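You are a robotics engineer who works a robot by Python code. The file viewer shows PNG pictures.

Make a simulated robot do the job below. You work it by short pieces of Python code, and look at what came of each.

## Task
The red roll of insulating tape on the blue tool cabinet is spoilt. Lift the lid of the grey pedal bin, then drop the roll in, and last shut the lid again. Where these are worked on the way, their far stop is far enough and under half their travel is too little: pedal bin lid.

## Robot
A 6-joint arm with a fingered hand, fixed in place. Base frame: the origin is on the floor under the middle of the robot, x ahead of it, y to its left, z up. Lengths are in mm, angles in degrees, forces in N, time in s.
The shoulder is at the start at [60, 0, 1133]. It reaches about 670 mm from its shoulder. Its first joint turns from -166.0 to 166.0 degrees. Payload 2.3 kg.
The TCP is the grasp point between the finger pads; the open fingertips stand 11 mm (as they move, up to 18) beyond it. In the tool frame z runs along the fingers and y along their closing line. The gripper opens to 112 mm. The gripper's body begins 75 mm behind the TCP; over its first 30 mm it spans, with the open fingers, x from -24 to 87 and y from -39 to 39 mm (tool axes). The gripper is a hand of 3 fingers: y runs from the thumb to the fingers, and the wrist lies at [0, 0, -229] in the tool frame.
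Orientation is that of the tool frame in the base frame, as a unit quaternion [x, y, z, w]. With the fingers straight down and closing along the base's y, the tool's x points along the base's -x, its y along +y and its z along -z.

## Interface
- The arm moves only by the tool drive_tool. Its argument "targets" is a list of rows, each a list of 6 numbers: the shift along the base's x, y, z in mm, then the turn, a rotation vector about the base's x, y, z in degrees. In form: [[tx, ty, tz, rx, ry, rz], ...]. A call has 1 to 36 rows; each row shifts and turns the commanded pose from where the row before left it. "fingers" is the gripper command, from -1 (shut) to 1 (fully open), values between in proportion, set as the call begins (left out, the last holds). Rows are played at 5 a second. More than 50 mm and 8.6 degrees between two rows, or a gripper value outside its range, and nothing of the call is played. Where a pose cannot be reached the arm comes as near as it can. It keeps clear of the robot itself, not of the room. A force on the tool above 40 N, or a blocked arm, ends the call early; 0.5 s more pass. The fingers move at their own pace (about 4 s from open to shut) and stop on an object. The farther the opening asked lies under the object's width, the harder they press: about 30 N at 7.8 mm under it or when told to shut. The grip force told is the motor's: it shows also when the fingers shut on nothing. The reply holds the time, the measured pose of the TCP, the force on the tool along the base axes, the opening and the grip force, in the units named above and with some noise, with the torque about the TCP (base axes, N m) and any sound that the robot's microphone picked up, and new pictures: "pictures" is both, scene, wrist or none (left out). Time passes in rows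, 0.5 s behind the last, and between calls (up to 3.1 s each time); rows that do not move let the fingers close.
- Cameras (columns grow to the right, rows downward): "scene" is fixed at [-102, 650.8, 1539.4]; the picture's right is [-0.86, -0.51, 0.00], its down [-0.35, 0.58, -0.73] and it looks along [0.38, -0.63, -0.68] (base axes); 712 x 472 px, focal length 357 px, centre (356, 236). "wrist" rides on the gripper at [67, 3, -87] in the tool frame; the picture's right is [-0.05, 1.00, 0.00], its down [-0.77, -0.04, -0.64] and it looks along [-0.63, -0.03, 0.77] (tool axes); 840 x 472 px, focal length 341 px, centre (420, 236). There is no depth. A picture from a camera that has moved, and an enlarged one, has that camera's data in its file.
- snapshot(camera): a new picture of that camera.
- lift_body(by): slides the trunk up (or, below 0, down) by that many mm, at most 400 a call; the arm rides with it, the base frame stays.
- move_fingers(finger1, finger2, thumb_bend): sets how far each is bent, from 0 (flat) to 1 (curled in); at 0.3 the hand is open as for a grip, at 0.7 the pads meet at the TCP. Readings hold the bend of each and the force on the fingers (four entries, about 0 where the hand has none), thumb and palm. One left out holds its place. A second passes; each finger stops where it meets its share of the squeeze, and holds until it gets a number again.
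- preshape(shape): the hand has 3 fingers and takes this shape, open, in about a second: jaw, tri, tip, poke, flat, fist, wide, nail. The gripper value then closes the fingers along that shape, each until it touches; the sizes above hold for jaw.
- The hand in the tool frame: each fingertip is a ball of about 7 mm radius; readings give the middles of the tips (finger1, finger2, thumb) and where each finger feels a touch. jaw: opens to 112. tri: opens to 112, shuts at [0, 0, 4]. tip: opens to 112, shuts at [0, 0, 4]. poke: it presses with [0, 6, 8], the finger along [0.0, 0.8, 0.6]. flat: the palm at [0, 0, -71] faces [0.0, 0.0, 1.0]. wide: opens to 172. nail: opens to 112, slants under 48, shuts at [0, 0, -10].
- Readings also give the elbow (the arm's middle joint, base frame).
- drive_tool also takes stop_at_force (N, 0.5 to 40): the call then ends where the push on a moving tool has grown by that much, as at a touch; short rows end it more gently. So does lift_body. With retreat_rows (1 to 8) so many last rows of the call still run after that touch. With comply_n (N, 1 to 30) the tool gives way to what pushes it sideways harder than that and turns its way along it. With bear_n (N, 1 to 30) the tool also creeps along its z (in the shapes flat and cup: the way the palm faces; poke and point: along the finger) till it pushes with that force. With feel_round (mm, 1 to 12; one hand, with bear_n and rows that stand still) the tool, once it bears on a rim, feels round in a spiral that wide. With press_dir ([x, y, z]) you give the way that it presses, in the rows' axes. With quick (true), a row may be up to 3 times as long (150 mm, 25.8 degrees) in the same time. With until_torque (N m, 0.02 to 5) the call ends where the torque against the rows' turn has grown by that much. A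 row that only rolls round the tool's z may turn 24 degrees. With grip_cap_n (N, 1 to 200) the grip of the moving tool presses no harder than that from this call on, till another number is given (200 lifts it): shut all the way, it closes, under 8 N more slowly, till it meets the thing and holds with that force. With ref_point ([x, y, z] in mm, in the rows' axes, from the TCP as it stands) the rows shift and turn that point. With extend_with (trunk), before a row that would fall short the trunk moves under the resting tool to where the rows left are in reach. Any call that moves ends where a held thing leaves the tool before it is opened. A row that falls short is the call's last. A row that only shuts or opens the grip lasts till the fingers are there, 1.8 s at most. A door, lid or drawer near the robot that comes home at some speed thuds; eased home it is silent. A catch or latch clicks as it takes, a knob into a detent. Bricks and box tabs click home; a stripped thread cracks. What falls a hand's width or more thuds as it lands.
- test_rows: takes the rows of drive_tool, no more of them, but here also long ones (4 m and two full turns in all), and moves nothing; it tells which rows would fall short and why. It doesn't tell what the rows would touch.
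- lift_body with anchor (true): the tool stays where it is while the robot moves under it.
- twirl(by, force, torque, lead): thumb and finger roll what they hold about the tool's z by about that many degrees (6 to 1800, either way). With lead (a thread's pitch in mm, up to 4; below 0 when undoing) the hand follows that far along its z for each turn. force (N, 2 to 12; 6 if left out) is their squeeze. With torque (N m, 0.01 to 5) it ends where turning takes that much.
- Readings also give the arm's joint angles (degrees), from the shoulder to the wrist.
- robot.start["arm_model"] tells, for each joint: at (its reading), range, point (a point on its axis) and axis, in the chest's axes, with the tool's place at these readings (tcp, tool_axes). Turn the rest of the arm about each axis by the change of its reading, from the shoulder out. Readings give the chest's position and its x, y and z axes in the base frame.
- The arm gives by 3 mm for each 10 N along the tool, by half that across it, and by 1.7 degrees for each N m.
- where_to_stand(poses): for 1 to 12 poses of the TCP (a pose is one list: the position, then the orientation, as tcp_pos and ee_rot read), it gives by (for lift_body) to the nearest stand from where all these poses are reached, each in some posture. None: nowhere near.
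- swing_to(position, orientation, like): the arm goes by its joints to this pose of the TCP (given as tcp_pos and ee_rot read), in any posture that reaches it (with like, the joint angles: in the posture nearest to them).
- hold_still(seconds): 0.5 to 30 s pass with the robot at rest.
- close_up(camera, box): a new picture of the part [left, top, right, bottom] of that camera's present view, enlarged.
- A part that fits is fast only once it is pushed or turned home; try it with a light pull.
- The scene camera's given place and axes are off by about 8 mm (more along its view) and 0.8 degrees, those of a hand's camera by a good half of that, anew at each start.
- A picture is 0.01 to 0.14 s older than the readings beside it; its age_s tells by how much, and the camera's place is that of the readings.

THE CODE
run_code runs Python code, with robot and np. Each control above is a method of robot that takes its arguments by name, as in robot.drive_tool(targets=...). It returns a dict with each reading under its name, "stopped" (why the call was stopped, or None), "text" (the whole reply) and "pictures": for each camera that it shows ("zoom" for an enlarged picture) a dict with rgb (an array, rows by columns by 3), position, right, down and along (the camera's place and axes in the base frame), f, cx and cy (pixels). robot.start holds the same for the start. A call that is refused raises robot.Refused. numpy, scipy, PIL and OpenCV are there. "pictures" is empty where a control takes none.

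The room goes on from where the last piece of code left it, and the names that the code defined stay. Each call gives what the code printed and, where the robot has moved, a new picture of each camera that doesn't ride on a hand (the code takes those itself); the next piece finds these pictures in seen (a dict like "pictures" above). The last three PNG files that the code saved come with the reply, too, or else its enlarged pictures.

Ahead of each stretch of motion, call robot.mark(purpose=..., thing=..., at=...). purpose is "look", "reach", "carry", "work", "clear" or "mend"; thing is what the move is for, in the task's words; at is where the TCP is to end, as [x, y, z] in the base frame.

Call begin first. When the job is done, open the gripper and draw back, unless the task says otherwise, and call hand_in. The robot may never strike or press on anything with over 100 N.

Request:
begin()

```text
The code runs in /workdir/runs/start0.
t: 0.0
tcp_pos: [279.5, -73.8, 1236.7]
ee_rot: [0.0, 1.0, -0.001, 0.002]
ft_force: [0.2, -0.5, -0.8]
wrist_torque: [0.03, 0.04, -0.01]
grip_width: 112.2
grasp_force: 0.1
shape: jaw
bend: [0.3, 0.3, 0.3]
finger forces: [0.1, 0.0, 0.0, 0.1, 0.1, 0.0]
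fingertips: [[9.4, 62.5, 5.8], [-9.6, 62.3, 6.0], [-0.3, -63.3, 3.8]]
joint angles: [18.9, 4.4, 0.0, 63.6, -58.5, 146.1, -167.5]
elbow: [104.7, -14.5, 1359.1]
trunk travel left (down, up): [-488.0, 102.0]
chest position: [-0.2, 1.2, 1132.3]
chest axes: [[1.0, 0.0004, 0.0007], [-0.0004, 1.0, -0.0009], [-0.0007, 0.0009, 1.0]]
at 0 s; pictures: scene
```

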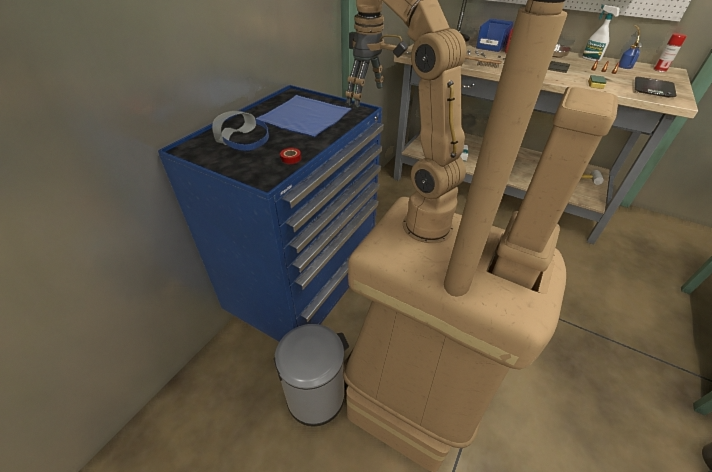

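```python
from PIL import Image
import json
for k,v in robot.start.items():
    if k not in('pictures','text'): print(k,v)
print({k:v for k,v in robot.start['pictures']['scene'].items() if k!='rgb'})
def sv(p,n): Image.fromarray(p['rgb']).save(n)
r=robot.close_up(camera='scene',box=[250,300,400,440]); zb=r['pictures']['zoom']; sv(zb,'a.png'); print(r['text'])
r=robot.close_up(camera='scene',box=[150,70,400,230]); zc=r['pictures']['zoom']; sv(zc,'b.png')
r=robot.snapshot(camera='wrist'); w0=r['pictures']['wrist']; sv(w0,'c.png');print({k:v for k,v in w0.items() if k!='rgb'})
print({k:v for k,v in zb.items() if k!='rgb'})
```

```text
stopped None
t 0.0
tcp_pos [279.5, -73.8, 1236.7]
ee_rot [0.0, 1.0, -0.001, 0.002]
ft_force [0.2, -0.5, -0.8]
wrist_torque [0.03, 0.04, -0.01]
grip_width 112.2
grasp_force 0.1
shape jaw
bend [0.3, 0.3, 0.3]
finger forces [0.1, 0.0, 0.0, 0.1, 0.1, 0.0]
fingertips [[9.4, 62.5, 5.8], [-9.6, 62.3, 6.0], [-0.3, -63.3, 3.8]]
joint angles [18.9, 4.4, 0.0, 63.6, -58.5, 146.1, -167.5]
elbow [104.7, -14.5, 1359.1]
trunk travel left (down, up) [-488.0, 102.0]
chest position [-0.2, 1.2, 1132.3]
chest axes [[1.0, 0.0004, 0.0007], [-0.0004, 1.0, -0.0009], [-0.0007, 0.0009, 1.0]]
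arm_model {'at': [18.93, 4.42, 0.0, 63.65, -58.53, 146.1, -167.48], 'range': [[-164.0, 164.0], [-84.0, 118.0], [0.0, 0.0], [2.0, 147.0], [-164.0, 164.0], [-164.0, 164.0], [-172.0, 172.0]], 'point': [[60.7, -0.9, -141.2], [60.8, -1.1, 0.1], [65.9, -2.9, 68.5], [106.0, -16.7, 225.8], [154.7, -33.5, 278.8], [280.8, -76.7, 332.3], [280.8, -76.6, 262.3]], 'axis': [[-0.0007, 0.0009, -1.0], [0.3245, 0.9459, 0.0007], [0.0, 0.0, 0.0], [0.3245, 0.9459, 0.0007], [0.8777, -0.3013, 0.3726], [0.8461, 0.188, -0.4987], [0.0012, 0.0022, -1.0]], 'slides': [False, False, False, False, False, False, False], 'tcp': [281.0, -76.3, 103.6], 'tool_axes': [[-1.0, 0.001, -0.0012], [0.001, 1.0, 0.0022], [0.0012, 0.0022, -1.0]]}
{'position': array([-102. ,  650.8, 1539.4]), 'right': array([-0.8574, -0.5147,  0.    ]), 'down': array([-0.3492,  0.5817, -0.7346]), 'along': array([ 0.3781, -0.6298, -0.6785]), 'f': 357.3, 'cx': 356.0, 'cy': 236.0, 'age_s': 0.12}
3.37 times; it has an f, cx and cy of its own
{'position': array([ 211.6,  -70.6, 1324.2]), 'right': array([ 0.0494,  0.9988, -0.    ]), 'down': array([ 0.769 , -0.038 ,  0.6381]), 'along': array([ 0.6373, -0.0315, -0.77  ]), 'f': 341.0, 'cx': 420.0, 'cy': 236.0, 'age_s': 0.051}
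{'position': array([-102. ,  650.8, 1539.4]), 'right': array([-0.8574, -0.5147,  0.    ]), 'down': array([-0.3492,  0.5817, -0.7346]), 'along': array([ 0.3781, -0.6298, -0.6785]), 'f': 1204.6, 'cx': 460.5, 'cy': -215.8, 'age_s': 0.12}
at 0 s; pictures: a.png, b.png, c.png
```

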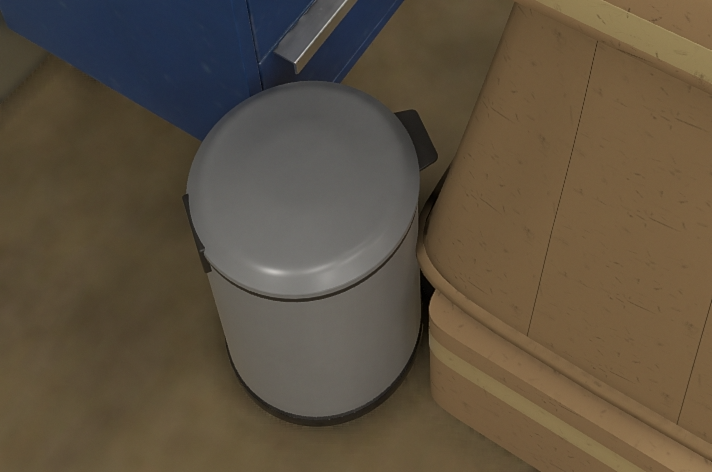

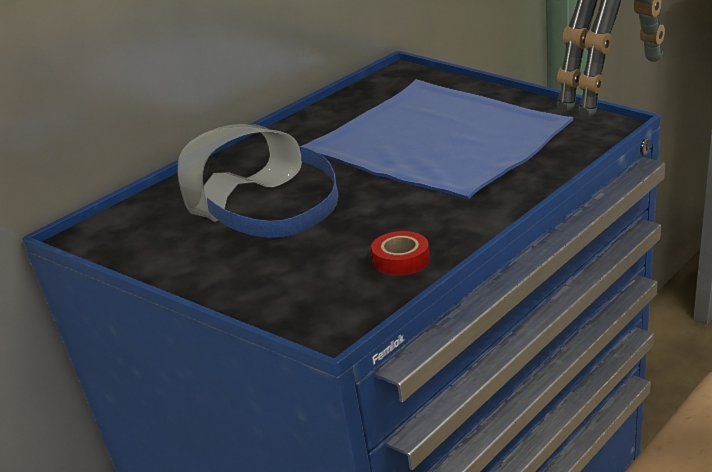

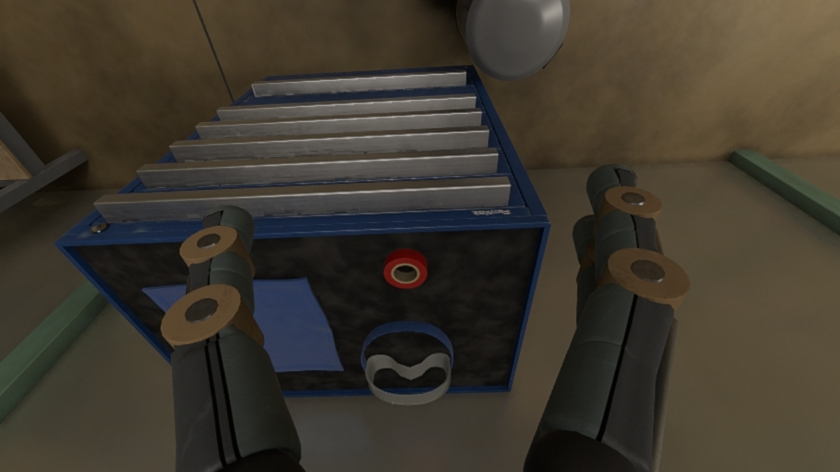

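```python
s0=robot.start['pictures']['scene']
def ray(p,u,v):
    d=p['along']+p['right']*(u-p['cx'])/p['f']+p['down']*(v-p['cy'])/p['f']
    return np.array(p['position'],float),d/np.linalg.norm(d)
def onz(p,u,v,z):
    o,d=ray(p,u,v); return o+d*(z-o[2])/d[2]
def tri(*obs):
    A=np.zeros((3,3));b=np.zeros(3);rs=[]
    for p,u,v in obs:
        o,d=ray(p,u,v);M=np.eye(3)-np.outer(d,d);A+=M;b+=M@o;rs.append((o,M))
    x=np.linalg.solve(A,b)
    return x.round(1),[round(float(np.linalg.norm(M@(x-o))),1) for o,M in rs]
def proj(p,X):
    d=np.asarray(X,float)-p['position']
    z=d@p['along']
    return np.stack([p['cx']+p['f']*(d@p['right'])/z,p['cy']+p['f']*(d@p['down'])/z],-1)
print('tape',tri((zc,400,244),(w0,405,273)))
print('corner FL',tri((zc,337,367),(w0,548,223)))
print('corner FR',tri((zc,659,116),(w0,57,243)))
print('corner BL',tri((zc,23,239),(w0,512,391)))
print('lid',tri((zb,303,180),(w0,517,28)))
r=robot.close_up(camera='wrist',box=[430,0,610,100]); wb=r['pictures']['zoom']; sv(wb,'a.png')
r=robot.close_up(camera='scene',box=[265,315,365,395]); zb2=r['pictures']['zoom']; sv(zb2,'b.png')
r=robot.close_up(camera='wrist',box=[340,230,480,310]); wt=r['pictures']['zoom']; sv(wt,'c.png')
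```

```text
tape (array([ 594.6, -111.9,  958.8]), [5.8, 5.8])
corner FL (array([510.3,  92.7, 952.1]), [4.1, 4.1])
corner FR (array([ 544.1, -652.9,  920.9]), [11.9, 11.9])
corner BL (array([971.3,  96.9, 960.6]), [0.9, 0.9])
lid (array([375. , 166.3, 345.9]), [10.1, 10.1])
at 0 s; pictures: a.png, b.png, c.png
```

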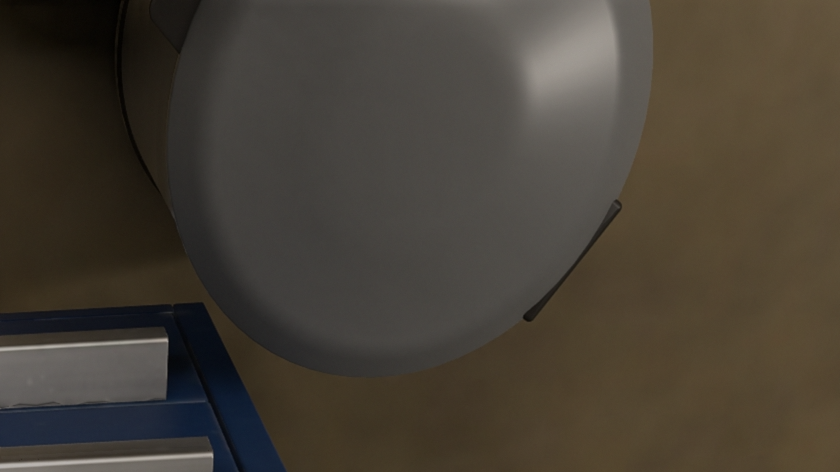

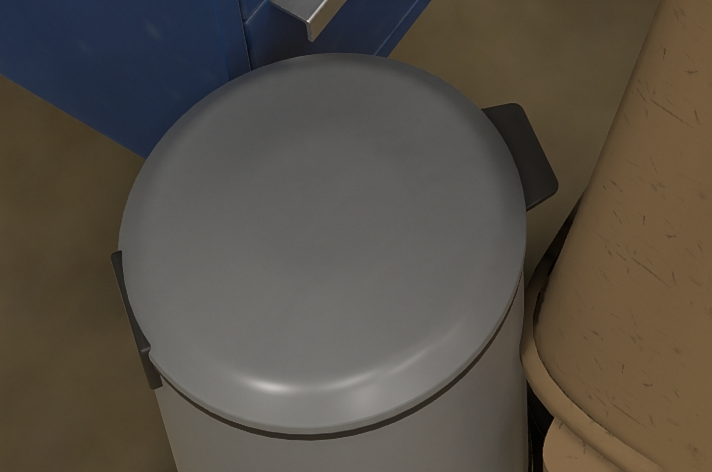

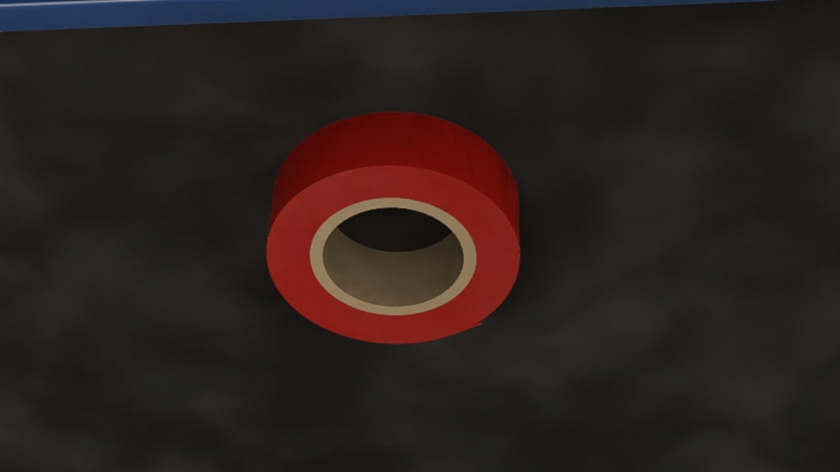

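```python
print('hinge a',tri((zb2,116,254),(wb,528,319)))
print('hinge b',tri((zb2,146,350),(wb,618,204)))
print('tab root',tri((zb2,483,109),(wb,180,52)))
print('tab corner',tri((zb2,519,102),(wb,150,16)))
from scipy.optimize import least_squares
def fitc(P):
    P=np.array(P)[:,:2]
    A=np.c_[2*P,np.ones(len(P))];s=np.linalg.lstsq(A,(P**2).sum(1),rcond=None)[0]
    R=np.sqrt(s[2]+s[0]**2+s[1]**2);return s[:2].round(1),round(R,1),np.std(np.linalg.norm(P-s[:2],axis=1)).round(2)
rimS=[(119,250),(146,158),(230,80),(340,53),(440,78),(483,109),(526,210),(515,290),(450,385),(310,433),(200,405),(152,355)]
rimW=[(200,0),(180,52),(168,150),(185,250),(250,340),(370,377),(480,347),(580,262),(622,198),(653,60)]
for z in (280,300,320,340,360,380):
    print(z,fitc([onz(zb2,*q,z) for q in rimS]),fitc([onz(wb,*q,z) for q in rimW]))
base=[(229,360),(250,398),(280,420),(315,427),(360,415),(400,380),(420,340)]
print('base',fitc([onz(zb,*q,0) for q in base]))
for z in (300,330):
  print([onz(zb2,*q,z).round() for q in [(483,109),(519,102),(560,189),(527,210),(116,254),(146,350)]])
r=robot.close_up(camera='scene',box=[300,180,600,472]); zr=r['pictures']['zoom']; sv(zr,'a.png')
r=robot.close_up(camera='scene',box=[300,0,560,250]); za=r['pictures']['zoom']; sv(za,'b.png')
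r=robot.close_up(camera='scene',box=[320,320,380,400]); zt=r['pictures']['zoom']; Image.fromarray((255*(zt['rgb']/255.)**0.5).astype('uint8')).save('c.png')
```

```text
hinge a (array([470.8, 247. , 347.8]), [9.8, 9.8])
hinge b (array([414.7, 284.9, 349.9]), [10.1, 10.1])
tab root (array([334.8,  45.5, 345.5]), [11.2, 11.2])
tab corner (array([318.1,  29.4, 345.8]), [10.8, 10.8])
280 (array([409.9, 142.9]), np.float64(132.8), np.float64(1.42)) (array([372.7, 177.8]), np.float64(135.2), np.float64(0.71))
300 (array([401.8, 151. ]), np.float64(130.7), np.float64(1.4)) (array([369.7, 173. ]), np.float64(132.6), np.float64(0.7))
320 (array([393.7, 159.1]), np.float64(128.6), np.float64(1.38)) (array([366.6, 168.3]), np.float64(130.0), np.float64(0.69))
340 (array([385.5, 167.1]), np.float64(126.5), np.float64(1.36)) (array([363.5, 163.5]), np.float64(127.4), np.float64(0.67))
360 (array([377.4, 175.2]), np.float64(124.4), np.float64(1.33)) (array([360.4, 158.7]), np.float64(124.8), np.float64(0.66))
380 (array([369.3, 183.3]), np.float64(122.2), np.float64(1.31)) (array([357.3, 154. ]), np.float64(122.2), np.float64(0.64))
base (array([386.5, 174.2]), np.float64(123.3), np.float64(0.96))
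[array([363.,  26., 300.]), array([345.,   9., 300.]), array([288.,  50., 300.]), array([298.,  73., 300.]), array([504., 233., 300.]), array([447., 272., 300.])]
[array([351.,  41., 330.]), array([334.,  25., 330.]), array([278.,  64., 330.]), array([288.,  87., 330.]), array([490., 243., 330.]), array([434., 281., 330.])]
at 0 s; pictures: a.png, b.png, c.png
```

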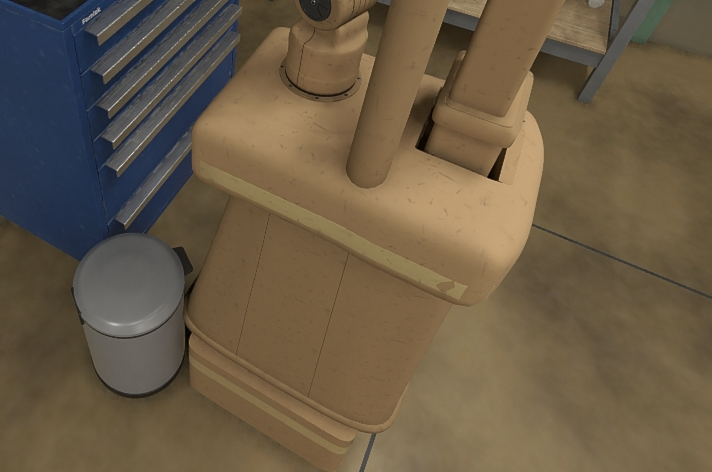

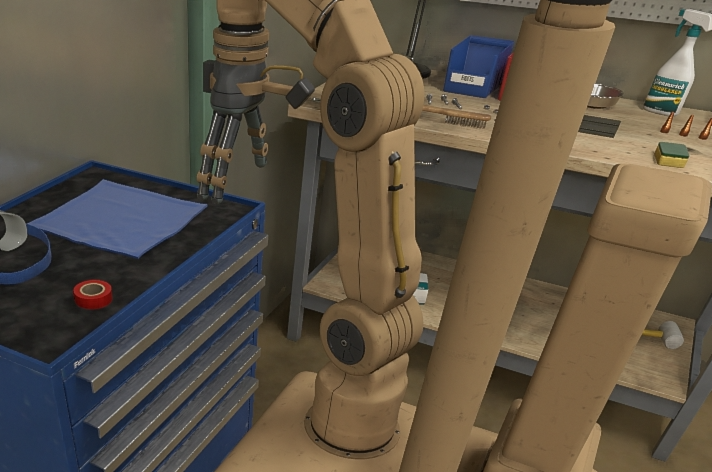

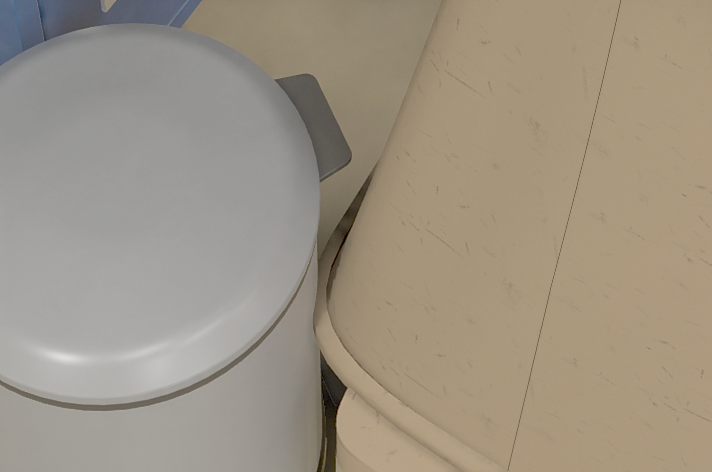

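```python
for z in (900,940,980,1000,1020): print(z,onz(zr,320,74,z).round())
for z in (900,950,990):
  print(z,[onz(zr,*q,z).round() for q in [(195,128),(275,30),(193,175),(480,303),(540,125)]])
for z in (0,100,200,250,300):
  print(z,[onz(zr,*q,z).round() for q in [(186,318),(192,388),(192,340),(365,432),(335,470)]])
print('handle top',tri((zc,400,388),(w0,510,186)))
print('handle bottom',tri((zb2,310,24),(wb,167,338)))
print('cab foot',onz(wb,205,303,0))
from scipy.spatial.transform import Rotation as Rot, Slerp
AM=robot.start['arm_model']
def fk(q,cz,full=False):
    R=np.eye(3);t=np.zeros(3);pts=[]
    for i in range(7):
        a=np.array(AM['axis'][i]);p=np.array(AM['point'][i])
        pts.append(R@p+t+[-0.2,1.2,cz])
        if i==2: continue
        Ri=Rot.from_rotvec(a/np.linalg.norm(a)*np.radians(q[i]-AM['at'][i])).as_matrix()
        t=t+R@(p-Ri@p);R=R@Ri
    P=R@np.array(AM['tcp'])+t+[-0.2,1.2,cz]; Rt=R@np.array(AM['tool_axes']).T
    return (P,Rt,pts) if full else (P,Rt)
idx=[0,1,3,4,5,6]
lo=np.array([AM['range'][i][0] for i in idx]);hi=np.array([AM['range'][i][1] for i in idx])
def ik(P,Rt,cz,q0):
    def full(x):
        q=np.zeros(7);q[idx]=x;return q
    def f(x):
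        p,r=fk(full(x),cz)
        return np.r_[p-P,200*Rot.from_matrix(r@Rt.T).as_rotvec()]
    s=least_squares(f,np.clip(np.array(q0)[idx],lo+.01,hi-.01),bounds=(lo,hi))
    return full(s.x),np.linalg.norm(s.fun)
print(fk(robot.start['joint angles'],1132.3))
r=robot.close_up(camera='scene',box=[330,20,430,115]); zh=r['pictures']['zoom']; sv(zh,'a.png')
```

```text
900 [108. -78. 900.]
940 [ 95. -33. 940.]
980 [ 82.  13. 980.]
1000 [  75.   36. 1000.]
1020 [  69.   59. 1020.]
900 [array([223., 137., 900.]), array([ 227., -151.,  900.]), array([177., 216., 900.]), array([-210.,  205.,  900.]), array([-227., -141.,  900.])]
950 [array([197., 177., 950.]), array([201., -88., 950.]), array([156., 250., 950.]), array([-201.,  240.,  950.]), array([-217.,  -79.,  950.])]
990 [array([177., 209., 990.]), array([181., -38., 990.]), array([138., 277., 990.]), array([-195.,  268.,  990.]), array([-210.,  -29.,  990.])]
0 [array([323.,  39.,   0.]), array([213., 186.,   0.]), array([277.,  82.,   0.]), array([-195.,   57.,    0.]), array([-163.,  168.,    0.])]
100 [array([296.,  79., 100.]), array([192., 216., 100.]), array([252., 119., 100.]), array([-189.,   96.,  100.]), array([-159.,  199.,  100.])]
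200 [array([268., 119., 200.]), array([172., 246., 200.]), array([228., 156., 200.]), array([-183.,  134.,  200.]), array([-155.,  231.,  200.])]
250 [array([254., 139., 250.]), array([162., 261., 250.]), array([215., 175., 250.]), array([-180.,  154.,  250.]), array([-153.,  246.,  250.])]
300 [array([240., 158., 300.]), array([151., 276., 300.]), array([203., 193., 300.]), array([-177.,  173.,  300.]), array([-151.,  262.,  300.])]
handle top (array([476.2,  45.6, 908.7]), [5.2, 5.2])
handle bottom (array([475.9,  44.9, 331. ]), [10.8, 10.8])
cab foot [526.65614719 106.18988573   0.        ]
(array([ 280.94179503,  -74.90250868, 1236.14298898]), array([[-9.99998056e-01, -7.01343604e-05,  2.51219317e-03],
       [-6.70820604e-05,  1.00000036e+00,  2.26505384e-03],
       [-2.51454672e-03,  2.26368430e-03, -9.99997419e-01]]))
at 0 s; pictures: a.png
```

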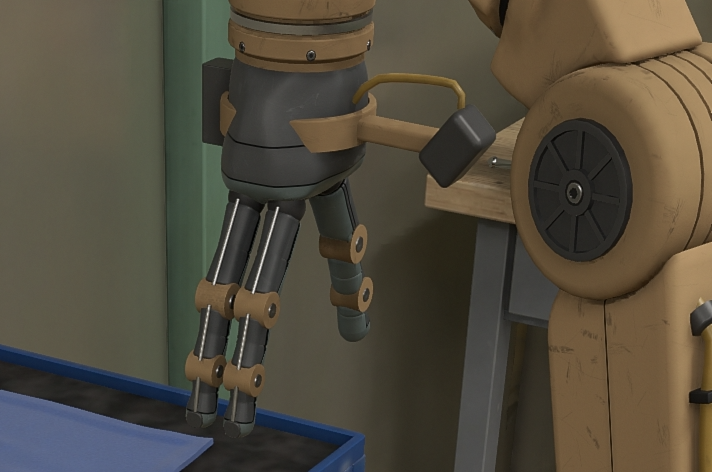

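```python
def Rof(r): return Rot.from_quat(r['ee_rot']).as_matrix()
S=robot.start
for ft in S['fingertips']:
    X=np.array(S['tcp_pos'])+Rof(S)@ft; print(X.round(1),proj(zh,X).round(),proj(w0,X).round())
Z=np.array([0,0,1.])
H=np.array([440,266,345.]); hd=np.radians(56); L=265
def frame(hd): return np.array([np.cos(hd),np.sin(hd),0]),np.array([-np.sin(hd),np.cos(hd),0])
def lidpose(th,al,psi,ye=0,ze=-7):
    n,h=frame(hd); th,al,psi=np.radians([th,al,psi])
    E=H+L*(-np.cos(th)*n+np.sin(th)*Z)
    y=np.sin(al)*n+np.cos(al)*Z
    z=np.cos(psi)*(np.cos(al)*n-np.sin(al)*Z)+np.sin(psi)*h
    R=np.c_[np.cross(y,z),y,z]
    return E-R@[0,ye,ze],R
def P7(P,R): return [float(x) for x in np.r_[P,Rot.from_matrix(R).as_quat()]]
poses=[lidpose(th,38+27*th/100,25*(1-th/100)) for th in (0,15,30,45,60,75,90,100)]
print(robot.where_to_stand(poses=[P7(*p) for p in poses])['text'])
for p in poses: print(p[0].round(),robot.where_to_stand(poses=[P7(*p)])['text'])
def interp(A,B,n):
    sl=Slerp([0,1],Rot.from_matrix([A[1],B[1]]))
    return [(A[0]+(B[0]-A[0])*t,sl(t).as_matrix()) for t in np.linspace(0,1,n+1)[1:]]
cz=732
q=np.array(S['joint angles'])
for p in interp((np.array(S['tcp_pos'])+[0,0,cz-1132],Rof(S)),poses[0],12)+poses:
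    q,e=ik(*p,cz,q); print(p[0].round(),q.round(),round(e,1),fk(q,cz,True)[2][3].round(),fk(q,cz,True)[2][5].round())
```

```text
[ 270.1  -11.3 1230.7] [287. 406.] [617. 182.]
[ 289.1  -11.5 1230.6] [250. 397.] [599. 229.]
[ 279.8 -137.1 1233. ] [400. 306.] [234. 227.]
by: None
[292.  52. 341.] by: -400.0
[297.  59. 409.] by: -400.0
[313.  81. 473.] by: -300.0
[336. 115. 527.] by: -200.0
[367. 160. 569.] by: -200.0
[403. 213. 595.] by: -200.0
[442. 269. 604.] by: -300.0
[467. 307. 600.] by: -300.0
[281. -63. 795.] [  20.    0.    0.   80.  -40.  126. -152.] 0.0 [ 91. -11. 961.] [ 282.  -81. 1023.]
[282. -53. 754.] [  22.   -0.    0.   93.  -28.  111. -145.] 0.0 [ 87. -11. 961.] [285. -89. 980.]
[283. -42. 713.] [  23.    1.    0.  104.  -18.   98. -141.] 0.0 [ 92. -14. 960.] [287. -97. 935.]
[284. -32. 671.] [  25.    5.    0.  112.   -8.   87. -140.] 0.0 [105. -21. 958.] [ 288. -105.  888.]
[285. -21. 630.] [  26.   11.    0.  119.    1.   76. -141.] 0.0 [126. -32. 951.] [ 289. -112.  840.]
[286. -11. 589.] [  27.   19.    0.  123.   11.   66. -146.] 0.0 [153. -48. 938.] [ 290. -118.  791.]
[287.  -0. 548.] [  28.   30.    0.  124.   21.   59. -153.] 0.0 [183. -67. 916.] [ 290. -124.  740.]
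[288.  10. 506.] [  29.   42.    0.  122.   31.   55. -161.] 0.0 [213. -86. 882.] [ 289. -129.  688.]
[289.  21. 465.] [  30.   55.    0.  117.   39.   54. -170.] 0.0 [ 237. -103.  840.] [ 288. -133.  635.]
[290.  31. 424.] [  30.   68.    0.  108.   41.   57. -172.] 5.8 [ 253. -113.  790.] [ 293. -136.  582.]
[291.  42. 382.] [  30.   82.    0.   94.   40.   62. -172.] 11.2 [ 260. -116.  735.] [ 298. -138.  526.]
[292.  52. 341.] [  31.   97.    0.   78.   38.   69. -172.] 11.5 [ 253. -114.  676.] [ 295. -139.  468.]
[292.  52. 341.] [  31.   97.    0.   78.   38.   69. -172.] 11.5 [ 253. -114.  676.] [ 295. -139.  468.]
[297.  59. 409.] [  27.   74.    0.  104.   48.   60. -172.] 13.9 [ 264. -104.  765.] [ 295. -120.  555.]
[313.  81. 473.] [  20.   54.    0.  123.   61.   55. -172.] 3.9 [252. -69. 841.] [290. -83. 632.]
[336. 115. 527.] [   8.   37.    0.  128.   67.   49. -156.] 0.0 [222. -22. 895.] [302. -33. 698.]
[367. 160. 569.] [  -6.   28.    0.  121.   60.   42. -125.] 0.0 [195.  15. 919.] [326.  29. 752.]
[403. 213. 595.] [-19.  30.   0. 104.  39.  38. -88.] 0.0 [194.  45. 915.] [357. 100. 788.]
[442. 269. 604.] [-28.  42.   0.  78.  12.  46. -56.] 0.0 [215.  82. 883.] [390. 175. 806.]
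[467. 307. 600.] [-33.  57.   0.  49.  -4.  61. -45.] 0.0 [235. 112. 833.] [413. 227. 807.]
at 0 s; pictures: scene
```

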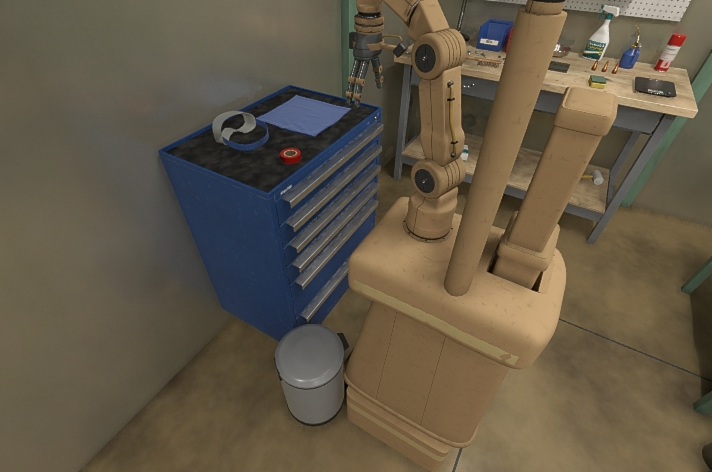

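```python
for psi in (8,14,20):
  for al in (38,45):
    for cz in (700,760):
        q=np.array([30,90,0,80,30,60,-160.]);out=[]
        for th in (0,15,30):
            q,e=ik(*lidpose(th,al+20*th/100,psi*(1-th/100)),cz,q);out.append((q.round().tolist(),round(float(e),1)))
            if th==0: w=fk(q,cz,True)[2]
        print(psi,al,cz,w[3].round(),w[5].round(),out)
def tilt(head,t):
    n,h=frame(np.radians(head));t=np.radians(t)
    z=np.sin(t)*n-np.cos(t)*Z
    return np.c_[np.cross(h,z),h,z]
print(ik(np.array([590,-110,955]),tilt(-12,32),1140,[10,50,0,50,0,60,-90]))
r=robot.close_up(camera='wrist',box=[140,190,320,370]); wf1=r['pictures']['zoom']; sv(wf1,'a.png')
r=robot.close_up(camera='wrist',box=[540,150,720,330]); wf2=r['pictures']['zoom']; sv(wf2,'b.png')
for ft in S['fingertips']:
    X=np.array(S['tcp_pos'])+Rof(S)@ft; print(X.round(1),proj(wf1,X).round(),proj(wf2,X).round())
print(proj(za,[[60.6,0,1132.4],[104.7,-14.5,1359.1],[60.5,0,991]]))
```

```text
8 38 700 [ 260. -116.  698.] [ 289. -133.  488.] [([30.0, 83.0, 0.0, 96.0, 52.0, 59.0, -172.0], 54.0), ([26.0, 60.0, 0.0, 118.0, 60.0, 53.0, -172.0], 46.2), ([18.0, 40.0, 0.0, 134.0, 72.0, 50.0, -172.0], 25.3)]
8 38 760 [ 246. -114.  684.] [ 282. -136.  475.] [([32.0, 102.0, 0.0, 75.0, 49.0, 62.0, -172.0], 49.5), ([26.0, 78.0, 0.0, 102.0, 58.0, 54.0, -172.0], 52.2), ([18.0, 57.0, 0.0, 121.0, 71.0, 49.0, -172.0], 40.7)]
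8 45 700 [ 266. -103.  718.] [ 289. -115.  506.] [([27.0, 78.0, 0.0, 103.0, 59.0, 51.0, -172.0], 44.3), ([22.0, 56.0, 0.0, 123.0, 67.0, 46.0, -172.0], 34.3), ([14.0, 37.0, 0.0, 137.0, 79.0, 44.0, -172.0], 11.4)]
8 45 760 [ 260. -104.  709.] [ 285. -118.  497.] [([28.0, 95.0, 0.0, 85.0, 57.0, 53.0, -172.0], 42.4), ([22.0, 73.0, 0.0, 108.0, 66.0, 47.0, -172.0], 42.3), ([13.0, 53.0, 0.0, 126.0, 79.0, 43.0, -172.0], 28.3)]
14 38 700 [ 259. -117.  692.] [ 291. -135.  482.] [([30.0, 85.0, 0.0, 94.0, 47.0, 62.0, -172.0], 39.4), ([27.0, 63.0, 0.0, 116.0, 55.0, 56.0, -172.0], 34.3), ([20.0, 43.0, 0.0, 132.0, 67.0, 53.0, -172.0], 16.7)]
14 38 760 [ 245. -113.  681.] [ 284. -137.  473.] [([32.0, 103.0, 0.0, 73.0, 45.0, 64.0, -172.0], 34.4), ([27.0, 79.0, 0.0, 100.0, 54.0, 57.0, -172.0], 39.5), ([19.0, 59.0, 0.0, 119.0, 67.0, 52.0, -172.0], 30.9)]
14 45 700 [ 265. -106.  711.] [ 289. -118.  500.] [([27.0, 80.0, 0.0, 101.0, 55.0, 53.0, -172.0], 28.8), ([23.0, 59.0, 0.0, 121.0, 63.0, 49.0, -172.0], 22.0), ([16.0, 40.0, 0.0, 136.0, 74.0, 46.0, -172.0], 2.3)]
14 45 760 [ 258. -105.  705.] [ 285. -120.  494.] [([28.0, 96.0, 0.0, 84.0, 53.0, 55.0, -172.0], 26.4), ([23.0, 75.0, 0.0, 107.0, 62.0, 49.0, -172.0], 29.0), ([15.0, 55.0, 0.0, 124.0, 75.0, 45.0, -172.0], 18.3)]
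20 38 700 [ 259. -117.  685.] [ 294. -137.  475.] [([31.0, 86.0, 0.0, 91.0, 43.0, 65.0, -172.0], 25.2), ([27.0, 65.0, 0.0, 113.0, 51.0, 59.0, -172.0], 22.7), ([21.0, 45.0, 0.0, 129.0, 62.0, 56.0, -172.0], 8.0)]
20 38 760 [ 244. -112.  677.] [ 287. -138.  470.] [([31.0, 103.0, 0.0, 71.0, 41.0, 67.0, -172.0], 19.6), ([27.0, 81.0, 0.0, 98.0, 50.0, 59.0, -172.0], 26.9), ([20.0, 61.0, 0.0, 117.0, 63.0, 54.0, -172.0], 21.2)]
20 45 700 [ 264. -108.  704.] [ 290. -121.  493.] [([28.0, 81.0, 0.0, 99.0, 50.0, 56.0, -172.0], 13.6), ([24.0, 61.0, 0.0, 119.0, 58.0, 52.0, -172.0], 9.7), ([17.0, 42.0, 0.0, 131.0, 65.0, 49.0, -166.0], 0.0)]
20 45 760 [ 257. -106.  701.] [ 286. -122.  491.] [([28.0, 97.0, 0.0, 82.0, 49.0, 57.0, -172.0], 10.5), ([24.0, 76.0, 0.0, 105.0, 58.0, 51.0, -172.0], 15.8), ([16.0, 57.0, 0.0, 122.0, 70.0, 47.0, -172.0], 8.2)]
(array([ 11.66342787,  62.92738792,   0.        ,  53.7981045 ,
        -9.70328061,  36.21595815, -98.67658749]), np.float64(4.3887582127229815e-12))
[ 270.1  -11.3 1230.7] [1435.  -20.] [386.  85.]
[ 289.1  -11.5 1230.6] [1388.  103.] [339. 208.]
[ 279.8 -137.1 1233. ] [431.  96.] [-618.  201.]
[[392.78157998 322.53162354]
 [396.20123988  89.79876716]
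 [372.78273914 419.63618077]]
at 0 s; pictures: a.png, b.png
```

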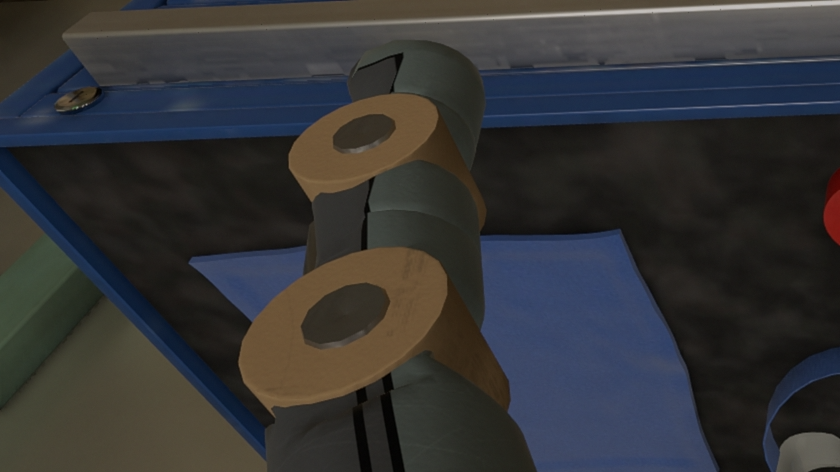

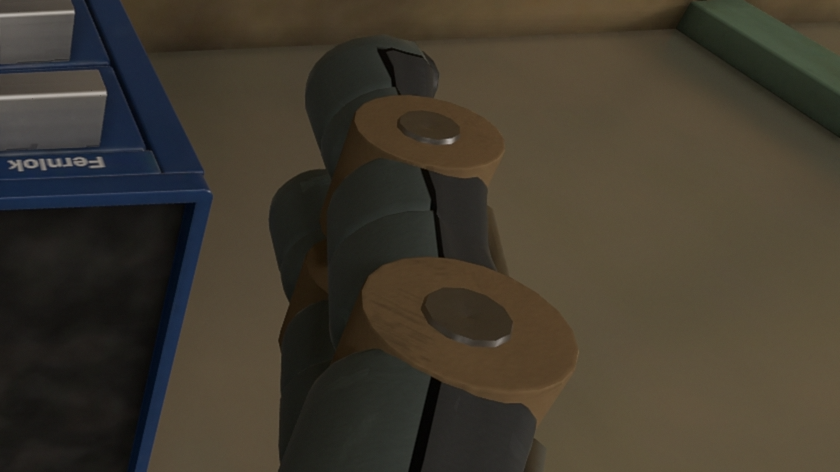

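```python
FL=np.diag([-1.,-1,1])
def lidpose(th,al,psi,ye=0,ze=-7):
    n,h=frame(hd); th,al,psi=np.radians([th,al,psi])
    E=H+L*(-np.cos(th)*n+np.sin(th)*Z)
    y=np.sin(al)*n+np.cos(al)*Z
    z=np.cos(psi)*(np.cos(al)*n-np.sin(al)*Z)+np.sin(psi)*h
    R=np.c_[np.cross(y,z),y,z]@FL
    return E-R@[0,ye,ze],R
poses=[lidpose(th,38+27*th/100,22*(1-th/100)) for th in (0,15,30,45,60,75,90,100)]
print(robot.where_to_stand(poses=[P7(*p) for p in poses])['text'])
for p in poses: print(p[0].round(),robot.where_to_stand(poses=[P7(*poses[0]),P7(*p)])['text'])
q=np.array([30,90,0,80,30,60,0.])
for p in poses:
    q,e=ik(*p,732,q); print(p[0].round(),q.round(),round(e,1),fk(q,732,True)[2][3].round(),fk(q,732,True)[2][5].round())
```

```text
by: None
[292.  52. 341.] by: -400.0
[298.  59. 409.] by: -400.0
[313.  81. 473.] by: -400.0
[336. 115. 527.] by: -400.0
[367. 160. 569.] by: -400.0
[403. 213. 595.] by: -400.0
[442. 269. 604.] by: -400.0
[467. 307. 600.] by: None
[292.  52. 341.] [33. 95.  0. 87. 48. 64. -3.] 0.0 [ 250. -122.  684.] [ 270. -134.  472.]
[298.  59. 409.] [ 29.  74.   0. 112.  60.  57.  -6.] 0.0 [ 260. -111.  767.] [ 269. -115.  554.]
[313.  81. 473.] [ 20.  54.   0. 126.  68.  54.   1.] 0.0 [250. -70. 843.] [278. -80. 631.]
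[336. 115. 527.] [  7.  37.   0. 130.  71.  48.  21.] 0.0 [220. -21. 898.] [296. -31. 699.]
[367. 160. 569.] [ -7.  28.   0. 123.  62.  40.  54.] 0.0 [193.  16. 921.] [322.  31. 752.]
[403. 213. 595.] [-19.  30.   0. 105.  39.  37.  93.] 0.0 [192.  45. 916.] [354. 101. 789.]
[442. 269. 604.] [-28.  41.   0.  78.  12.  45. 124.] 0.0 [214.  82. 884.] [389. 176. 806.]
[467. 307. 600.] [-33.  57.   0.  49.  -4.  61. 135.] 0.0 [235. 112. 833.] [413. 227. 807.]
at 0 s; pictures: scene
```

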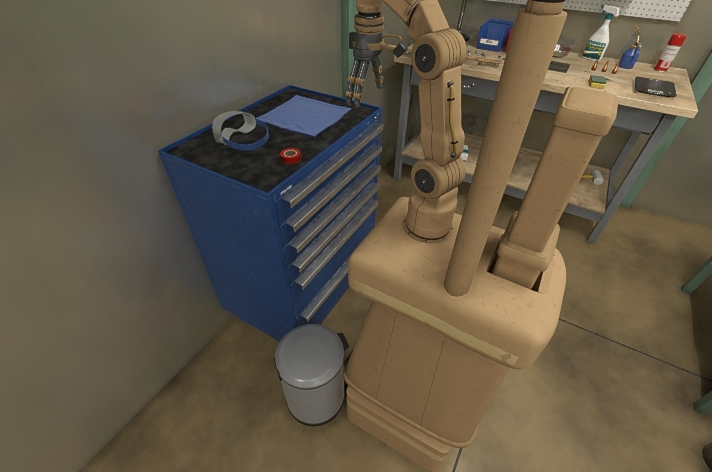

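```python
def show(r):
    global cur
    cur=r
    print({k:r.get(k) for k in ('stopped','t','tcp_pos','ee_rot','ft_force','wrist_torque','grip_width','grasp_force','finger forces','joint angles','chest position')})
robot.mark(purpose='reach',thing='pedal bin lid',at=[292,52,345])
show(robot.lift_body(by=-400))
r1=cur
w1=robot.snapshot(camera='wrist')['pictures']['wrist']; sv(w1,'a.png')
s1=robot.snapshot(camera='scene')['pictures']['scene']
def zoom(cam,c,hw,hh=None):
    hh=hh or hw*(472/712 if cam=='scene' else 472/840)
    W=712 if cam=='scene' else 840
    u=min(max(c[0],hw),W-hw);v=min(max(c[1],hh),472-hh)
    return robot.close_up(camera=cam,box=[int(u-hw),int(v-hh),int(u+hw),int(v+hh)])['pictures']['zoom']
zh1=zoom('scene',proj(s1,cur['tcp_pos']),60); sv(zh1,'b.png')
for ft in cur['fingertips']:
    X=np.array(cur['tcp_pos'])+Rof(cur)@ft; print(X.round(1),proj(zh1,X).round())
```

```text
{'stopped': None, 't': 5.2, 'tcp_pos': [280.4, -73.5, 838.0], 'ee_rot': [0.0, 1.0, -0.001, 0.002], 'ft_force': [-0.9, 0.6, -1.1], 'wrist_torque': [0.01, -0.02, 0.0], 'grip_width': 112.2, 'grasp_force': 0.1, 'finger forces': [0.0, 0.0, 0.0, 0.1, 0.1, 0.0], 'joint angles': [18.9, 4.3, 0.0, 63.6, -58.7, 146.2, -167.6], 'chest position': [0.7, 0.6, 733.5]}
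[271. -11. 832.] [315. 325.]
[290.  -11.2 831.9] [282. 312.]
[ 280.7 -136.8  834.3] [419. 176.]
at 5 s; pictures: scene, a.png, b.png
```

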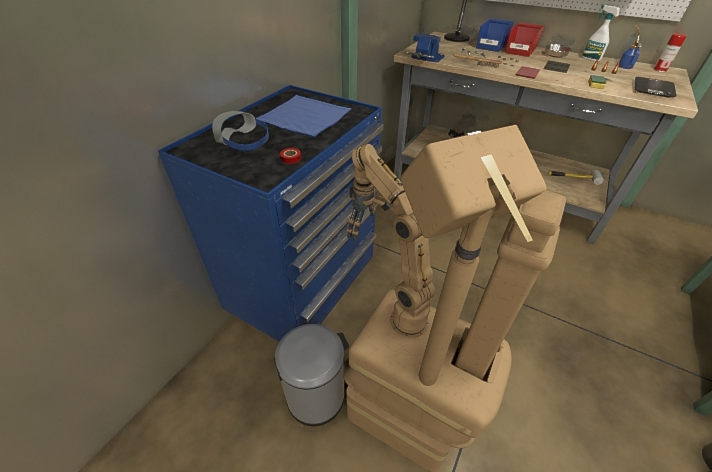

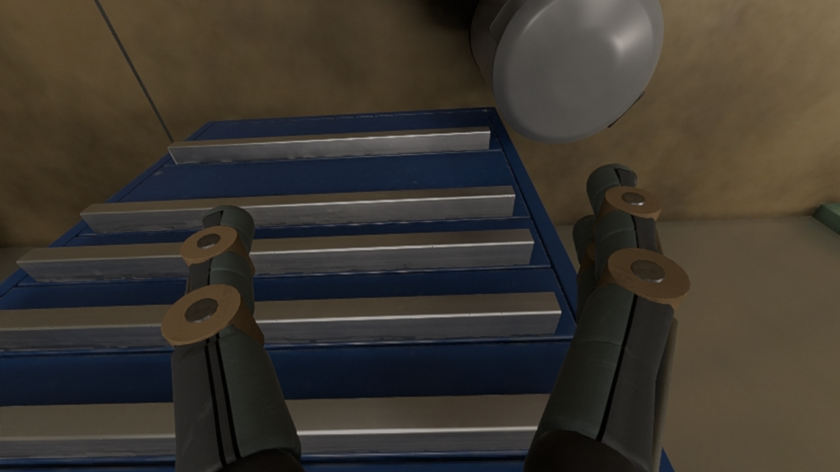

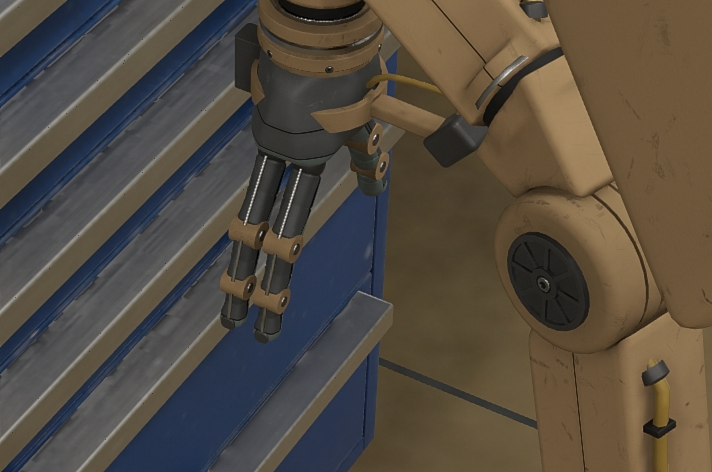

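```python
def gam(p,n,g=0.6): Image.fromarray((255*(p['rgb']/255.)**g).astype('uint8')).save(n)
wb1=robot.close_up(camera='wrist',box=[440,0,690,155])['pictures']['zoom']; gam(wb1,'a.png')
wt1=robot.close_up(camera='wrist',box=[450,0,590,79])['pictures']['zoom']; gam(wt1,'b.png')
gam(wb,'c.png')
```

```text
at 5 s; pictures: a.png, b.png, c.png
```

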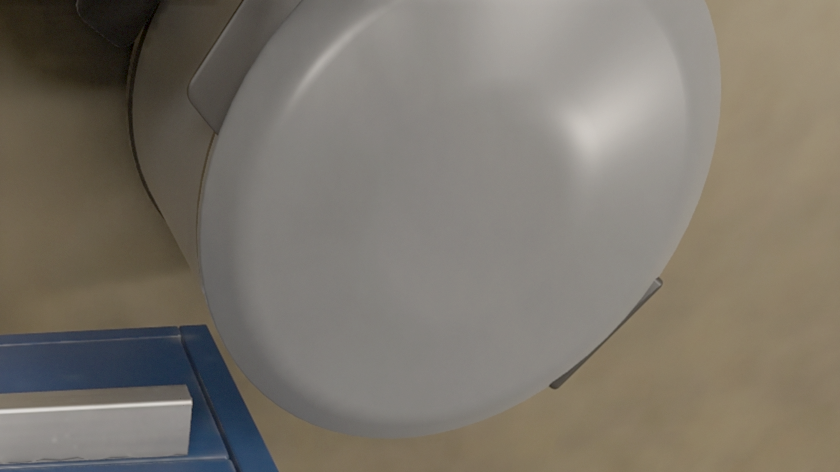

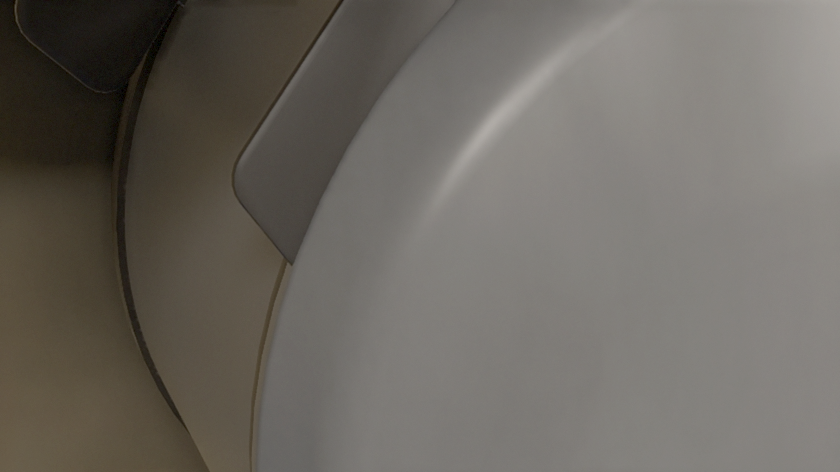

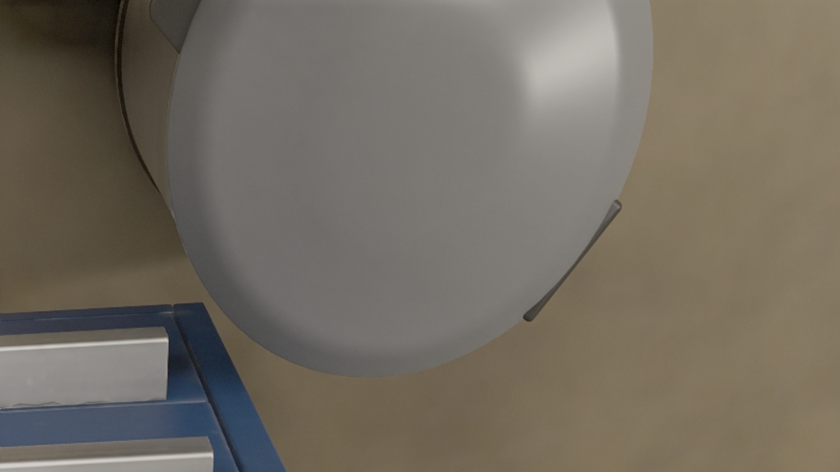

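```python
def isscene(p): return abs(p['position'][1]-650.8)<1
def corr(p,x=None):
    x=CX if x is None else x
    d=x[:6] if isscene(p) else x[6:12]
    R=np.c_[p['right'],p['down'],p['along']]
    R2=R@Rot.from_rotvec(np.radians(d[3:6])).as_matrix()
    q=dict(p);q['position']=p['position']+R@d[:3];q['right'],q['down'],q['along']=R2.T
    return q
def tips(r): return [np.array(r['tcp_pos'])+Rof(r)@ft for ft in r['fingertips']]
known=[]
for X,uv in zip(tips(S),[(238,423),(201,415),(354,327)]): known.append((zh,X,uv,1.2))
for X,uv in zip(tips(r1),[(267,329),(234,315),(373,184)]): known.append((zh1,X,uv,1.2))
t=tips(S)
known+=[(wf2,t[0],(372,95),1.2),(wf2,t[1],(328,220),1.2),(wf1,t[2],(418,103),1.2)]
pts={'tape':[(zc,400,244),(wt,393,256)],
'FL':[(zc,337,367),(wf2,212,194)],
'FR':[(zc,659,116),(w0,57,243)],
'BL':[(zc,23,239),(w0,512,391)],
'ha':[(zb2,116,254),(wb,528,318),(wb1,554,386)],
'hb':[(zb2,146,350),(wb,618,204),(wb1,659,282)],
'root':[(zb2,483,109),(wb,180,52),(wt1,292,264)],
'tc':[(zb2,516,104),(wb,150,12),(wt1,234,178)],
'hand':[(zb2,308,23),(wb,168,338),(wb1,192,401)],
}
def BA():
    global CX,PT
    names=list(pts)
    x0=np.r_[np.zeros(12),np.concatenate([tri(*pts[k])[0] for k in names])]
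    def res1(p,X,uv,x):
        o,d=ray(corr(p,x),*uv);v=X-o;return v-d*(v@d),v@d
    def f(x):
        out=[x[:3]/8,x[3:6]/.8,x[6:9]/4,x[9:12]/.5]
        for p,X,uv,s in known: out.append(res1(p,X,uv,x)[0]/s)
        for i,k in enumerate(names):
            for p,u,v in pts[k]:
                e,D=res1(p,x[12+3*i:15+3*i],(u,v),x); out.append(e/(0.7+D*0.0015))
        return np.concatenate(out)
    s=least_squares(f,x0);CX=s.x[:12];PT={k:s.x[12+3*i:15+3*i] for i,k in enumerate(names)}
    print(CX.round(2),s.cost)
    for k in names: print(k,PT[k].round(1),[round(float(np.linalg.norm(res1(p,PT[k],(u,v),s.x)[0])),1) for p,u,v in pts[k]])
    print([round(float(np.linalg.norm(res1(p,X,uv,s.x)[0])),1) for p,X,uv,_ in known])
BA()
z=PT['root'][2]
print(fitc([onz(corr(zb2),*q,z) for q in rimS]),fitc([onz(corr(wb),*q,z) for q in rimW]))
print([onz(corr(zb2),*q,z).round() for q in [(483,109),(519,102),(560,189),(527,210)]])
```

```text
[ 1.321e+01 -4.040e+00 -1.392e+01 -8.000e-02  5.800e-01 -1.100e-01
  1.020e+00 -5.800e-01  1.000e-02  2.900e-01  2.000e-01  6.000e-02] 7.5073053569777635
tape [ 562.3 -106.1  979.7] [1.8, 0.6]
FL [489.9  89.7 967.8] [2.6, 1.1]
FR [ 484.  -567.5  975.5] [0.2, 0.1]
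BL [938.   93.4 971.7] [1.0, 0.5]
ha [450.8 243.3 361.9] [0.7, 0.8, 0.7]
hb [396.4 281.  362.2] [0.5, 0.6, 0.6]
root [317.2  44.  359.3] [1.0, 0.3, 0.2]
tc [299.4  28.6 357.3] [1.2, 0.7, 0.7]
hand [454.7  44.6 350.4] [0.8, 0.6, 0.5]
[0.7, 0.8, 1.1, 0.5, 0.7, 1.2, 0.2, 0.5, 0.4]
(array([354.1, 163.9]), np.float64(125.4), np.float64(1.23)) (array([354.9, 163.6]), np.float64(124.9), np.float64(0.66))
[array([316.,  44., 359.]), array([299.,  28., 359.]), array([244.,  67., 359.]), array([254.,  89., 359.])]
at 5 s; pictures: none, as the robot has not moved
```

```python
H=np.array([424.5,263.5,358.]); hd=np.radians(54.7); L=264
def now(): return np.array(cur['tcp_pos'],float),Rof(cur)
def torows(ps,start=None):
    P,R=start or now();rows=[]
    for p,r in ps:
        rows.append([float(x) for x in np.r_[p-P,np.degrees(Rot.from_matrix(r@R.T).as_rotvec())]]);P,R=p,r
    return rows
def ease(n,a=0.2):
    v=np.minimum(1,np.minimum((np.arange(n)+.6)/(a*n),(n-np.arange(n)-.4)/(a*n)));return np.cumsum(v)/v.sum()
def mx(rows):
    a=np.array(rows);return len(a),np.linalg.norm(a[:,:3],axis=1).max().round(1),np.linalg.norm(a[:,3:],axis=1).max().round(1)
def jpath(goal,qg0,n,a=0.2):
    cz=cur['chest position'][2];A=now()
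    qa,e0=ik(*A,cz,cur['joint angles']);qb,e=ik(*goal,cz,qg0);print(qa.round(),qb.round(),round(e0,1),round(e,1))
    return [fk(qa+(qb-qa)*t,cz) for t in ease(n,a)]
pre=lidpose(0,38,22,ye=5,ze=65)
ps=jpath(pre,[40,85,0,90,50,64,0],28,.15)
rows=torows(ps);print(mx(rows))
for p,R in ps[::3]+ps[-1:]: print(p.round(),(p+R@[87,0,-87]).round(),(p-229*R[:,2]).round())
print(robot.test_rows(targets=rows)['text'])
```

```text
[  18.    4.    0.   64.  -59.  146. -167.] [ 46.  81.   0. 100.  34.  64.  -1.] 0.0 0.0
(28, np.float64(20.2), np.float64(10.8))
[282. -74. 835.] [195. -73. 923.] [ 282.  -75. 1064.]
[295. -79. 801.] [217. -70. 896.] [ 314.  -96. 1029.]
[311. -83. 743.] [251. -63. 849.] [ 351. -131.  964.]
[320. -81. 683.] [285. -55. 798.] [ 371. -164.  891.]
[323. -73. 625.] [319. -49. 745.] [ 374. -190.  815.]
[321. -61. 568.] [351. -51. 687.] [ 361. -209.  738.]
[314. -46. 514.] [375. -62. 620.] [ 335. -217.  666.]
[300. -30. 463.] [380. -80. 541.] [ 298. -212.  601.]
[278. -11. 417.] [356. -96. 461.] [ 257. -197.  548.]
[266.  -2. 399.] [337. -99. 429.] [ 239. -188.  530.]
[266.  -2. 399.] [337. -99. 429.] [ 239. -188.  530.]
every row is in reach
fingertips at the last pose, as now bent (base frame): [[254.0, -34.0, 344.0], [235.0, -28.0, 349.0], [289.0, 31.0, 445.0]]
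at 5 s; pictures: scene
```

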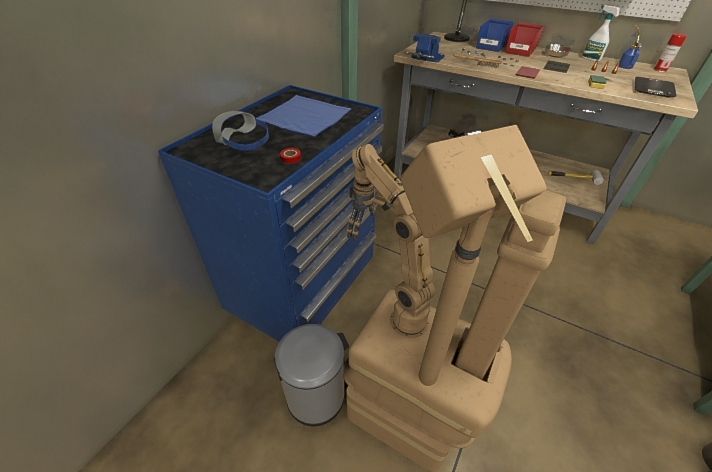

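```python
n=36
ps=jpath(pre,[40,85,0,90,50,64,0],n,.12)
W=lambda p:p[0]-229*p[1][:,2]
wa,wb_=W(now()),W(pre)
ps2=[]
for p,t in zip(ps,ease(n,.12)):
    w=0.75*(wa+(wb_-wa)*t)+0.25*W(p); ps2.append((w+229*p[1][:,2],p[1]))
rows=torows(ps2);print(mx(rows))
q=np.array(cur['joint angles'])
for p,R in ps2[::4]+ps2[-1:]:
    q,e=ik(p,R,733,q);print(p.round(),(p+R@[87,0,-87]).round(),W((p,R)).round(),q.round(),round(e,1))
tt=robot.test_rows(targets=rows)['text'];print(tt)
if tt.startswith('every row') and mx(rows)[2]<8.6:
    robot.mark(purpose='reach',thing='pedal bin lid',at=[272,54,354])
    show(robot.drive_tool(targets=rows,fingers=-0.4))
    r2=cur
    w2=robot.snapshot(camera='wrist')['pictures']['wrist']; gam(w2,'a.png')
    zh2=zoom('scene',proj(corr(s1),cur['tcp_pos']),60); gam(zh2,'b.png')
    wt2=zoom('wrist',proj(corr(w2),[271,48,358]),140); gam(wt2,'c.png')
```

```text
[  18.    4.    0.   64.  -59.  146. -167.] [ 46.  81.   0. 100.  34.  64.  -1.] 0.0 0.0
(36, np.float64(16.3), np.float64(8.2))
[280. -73. 836.] [193. -73. 923.] [ 280.  -74. 1065.] [  19.    4.    0.   65.  -58.  145. -166.] 0.0
[266. -68. 792.] [189. -59. 887.] [ 286.  -87. 1019.] [  21.    2.    0.   81.  -45.  131. -147.] 0.0
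[250. -56. 733.] [192. -36. 839.] [ 291. -107.  952.] [  25.    3.    0.   98.  -31.  116. -125.] 0.0
[241. -40. 677.] [208. -15. 793.] [ 292. -126.  883.] [  29.    8.    0.  110.  -19.  102. -105.] 0.0
[239. -23. 625.] [237.  -0. 746.] [ 289. -143.  813.] [ 32.  18.   0. 117.  -7.  90. -87.] 0.0
[243.  -9. 575.] [276.  -0. 693.] [ 282. -159.  744.] [ 36.  31.   0. 120.   6.  79. -69.] 0.0
[252.   0. 525.] [316. -18. 628.] [ 271. -171.  675.] [ 39.  46.   0. 118.  17.  72. -52.] 0.0
[261.   3. 471.] [342. -51. 547.] [ 258. -181.  609.] [ 42.  62.   0. 112.  27.  67. -33.] 0.0
[266.  -1. 416.] [342. -89. 456.] [ 244. -187.  547.] [ 46.  76.   0. 103.  33.  65.  -9.] 0.0
[266.  -2. 399.] [337. -99. 429.] [ 239. -188.  530.] [ 46.  81.   0. 100.  34.  64.  -1.] 0.0
would fall short: row 21, 22, 23, 24, 25, 26, 27, 28, 29, 30, 31, 32, 33, 34, 35 (row 21: the arm would meet the robot's body; short by 12.0 mm and 6.0 degrees; another posture of the arm reaches the last pose; with extend_with the robot looks for a place from which the rows are in reach)
fingertips at the last pose, as now bent (base frame): [[254.0, -34.0, 344.0], [235.0, -28.0, 349.0], [289.0, 31.0, 445.0]]
at 5 s; pictures: scene
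```

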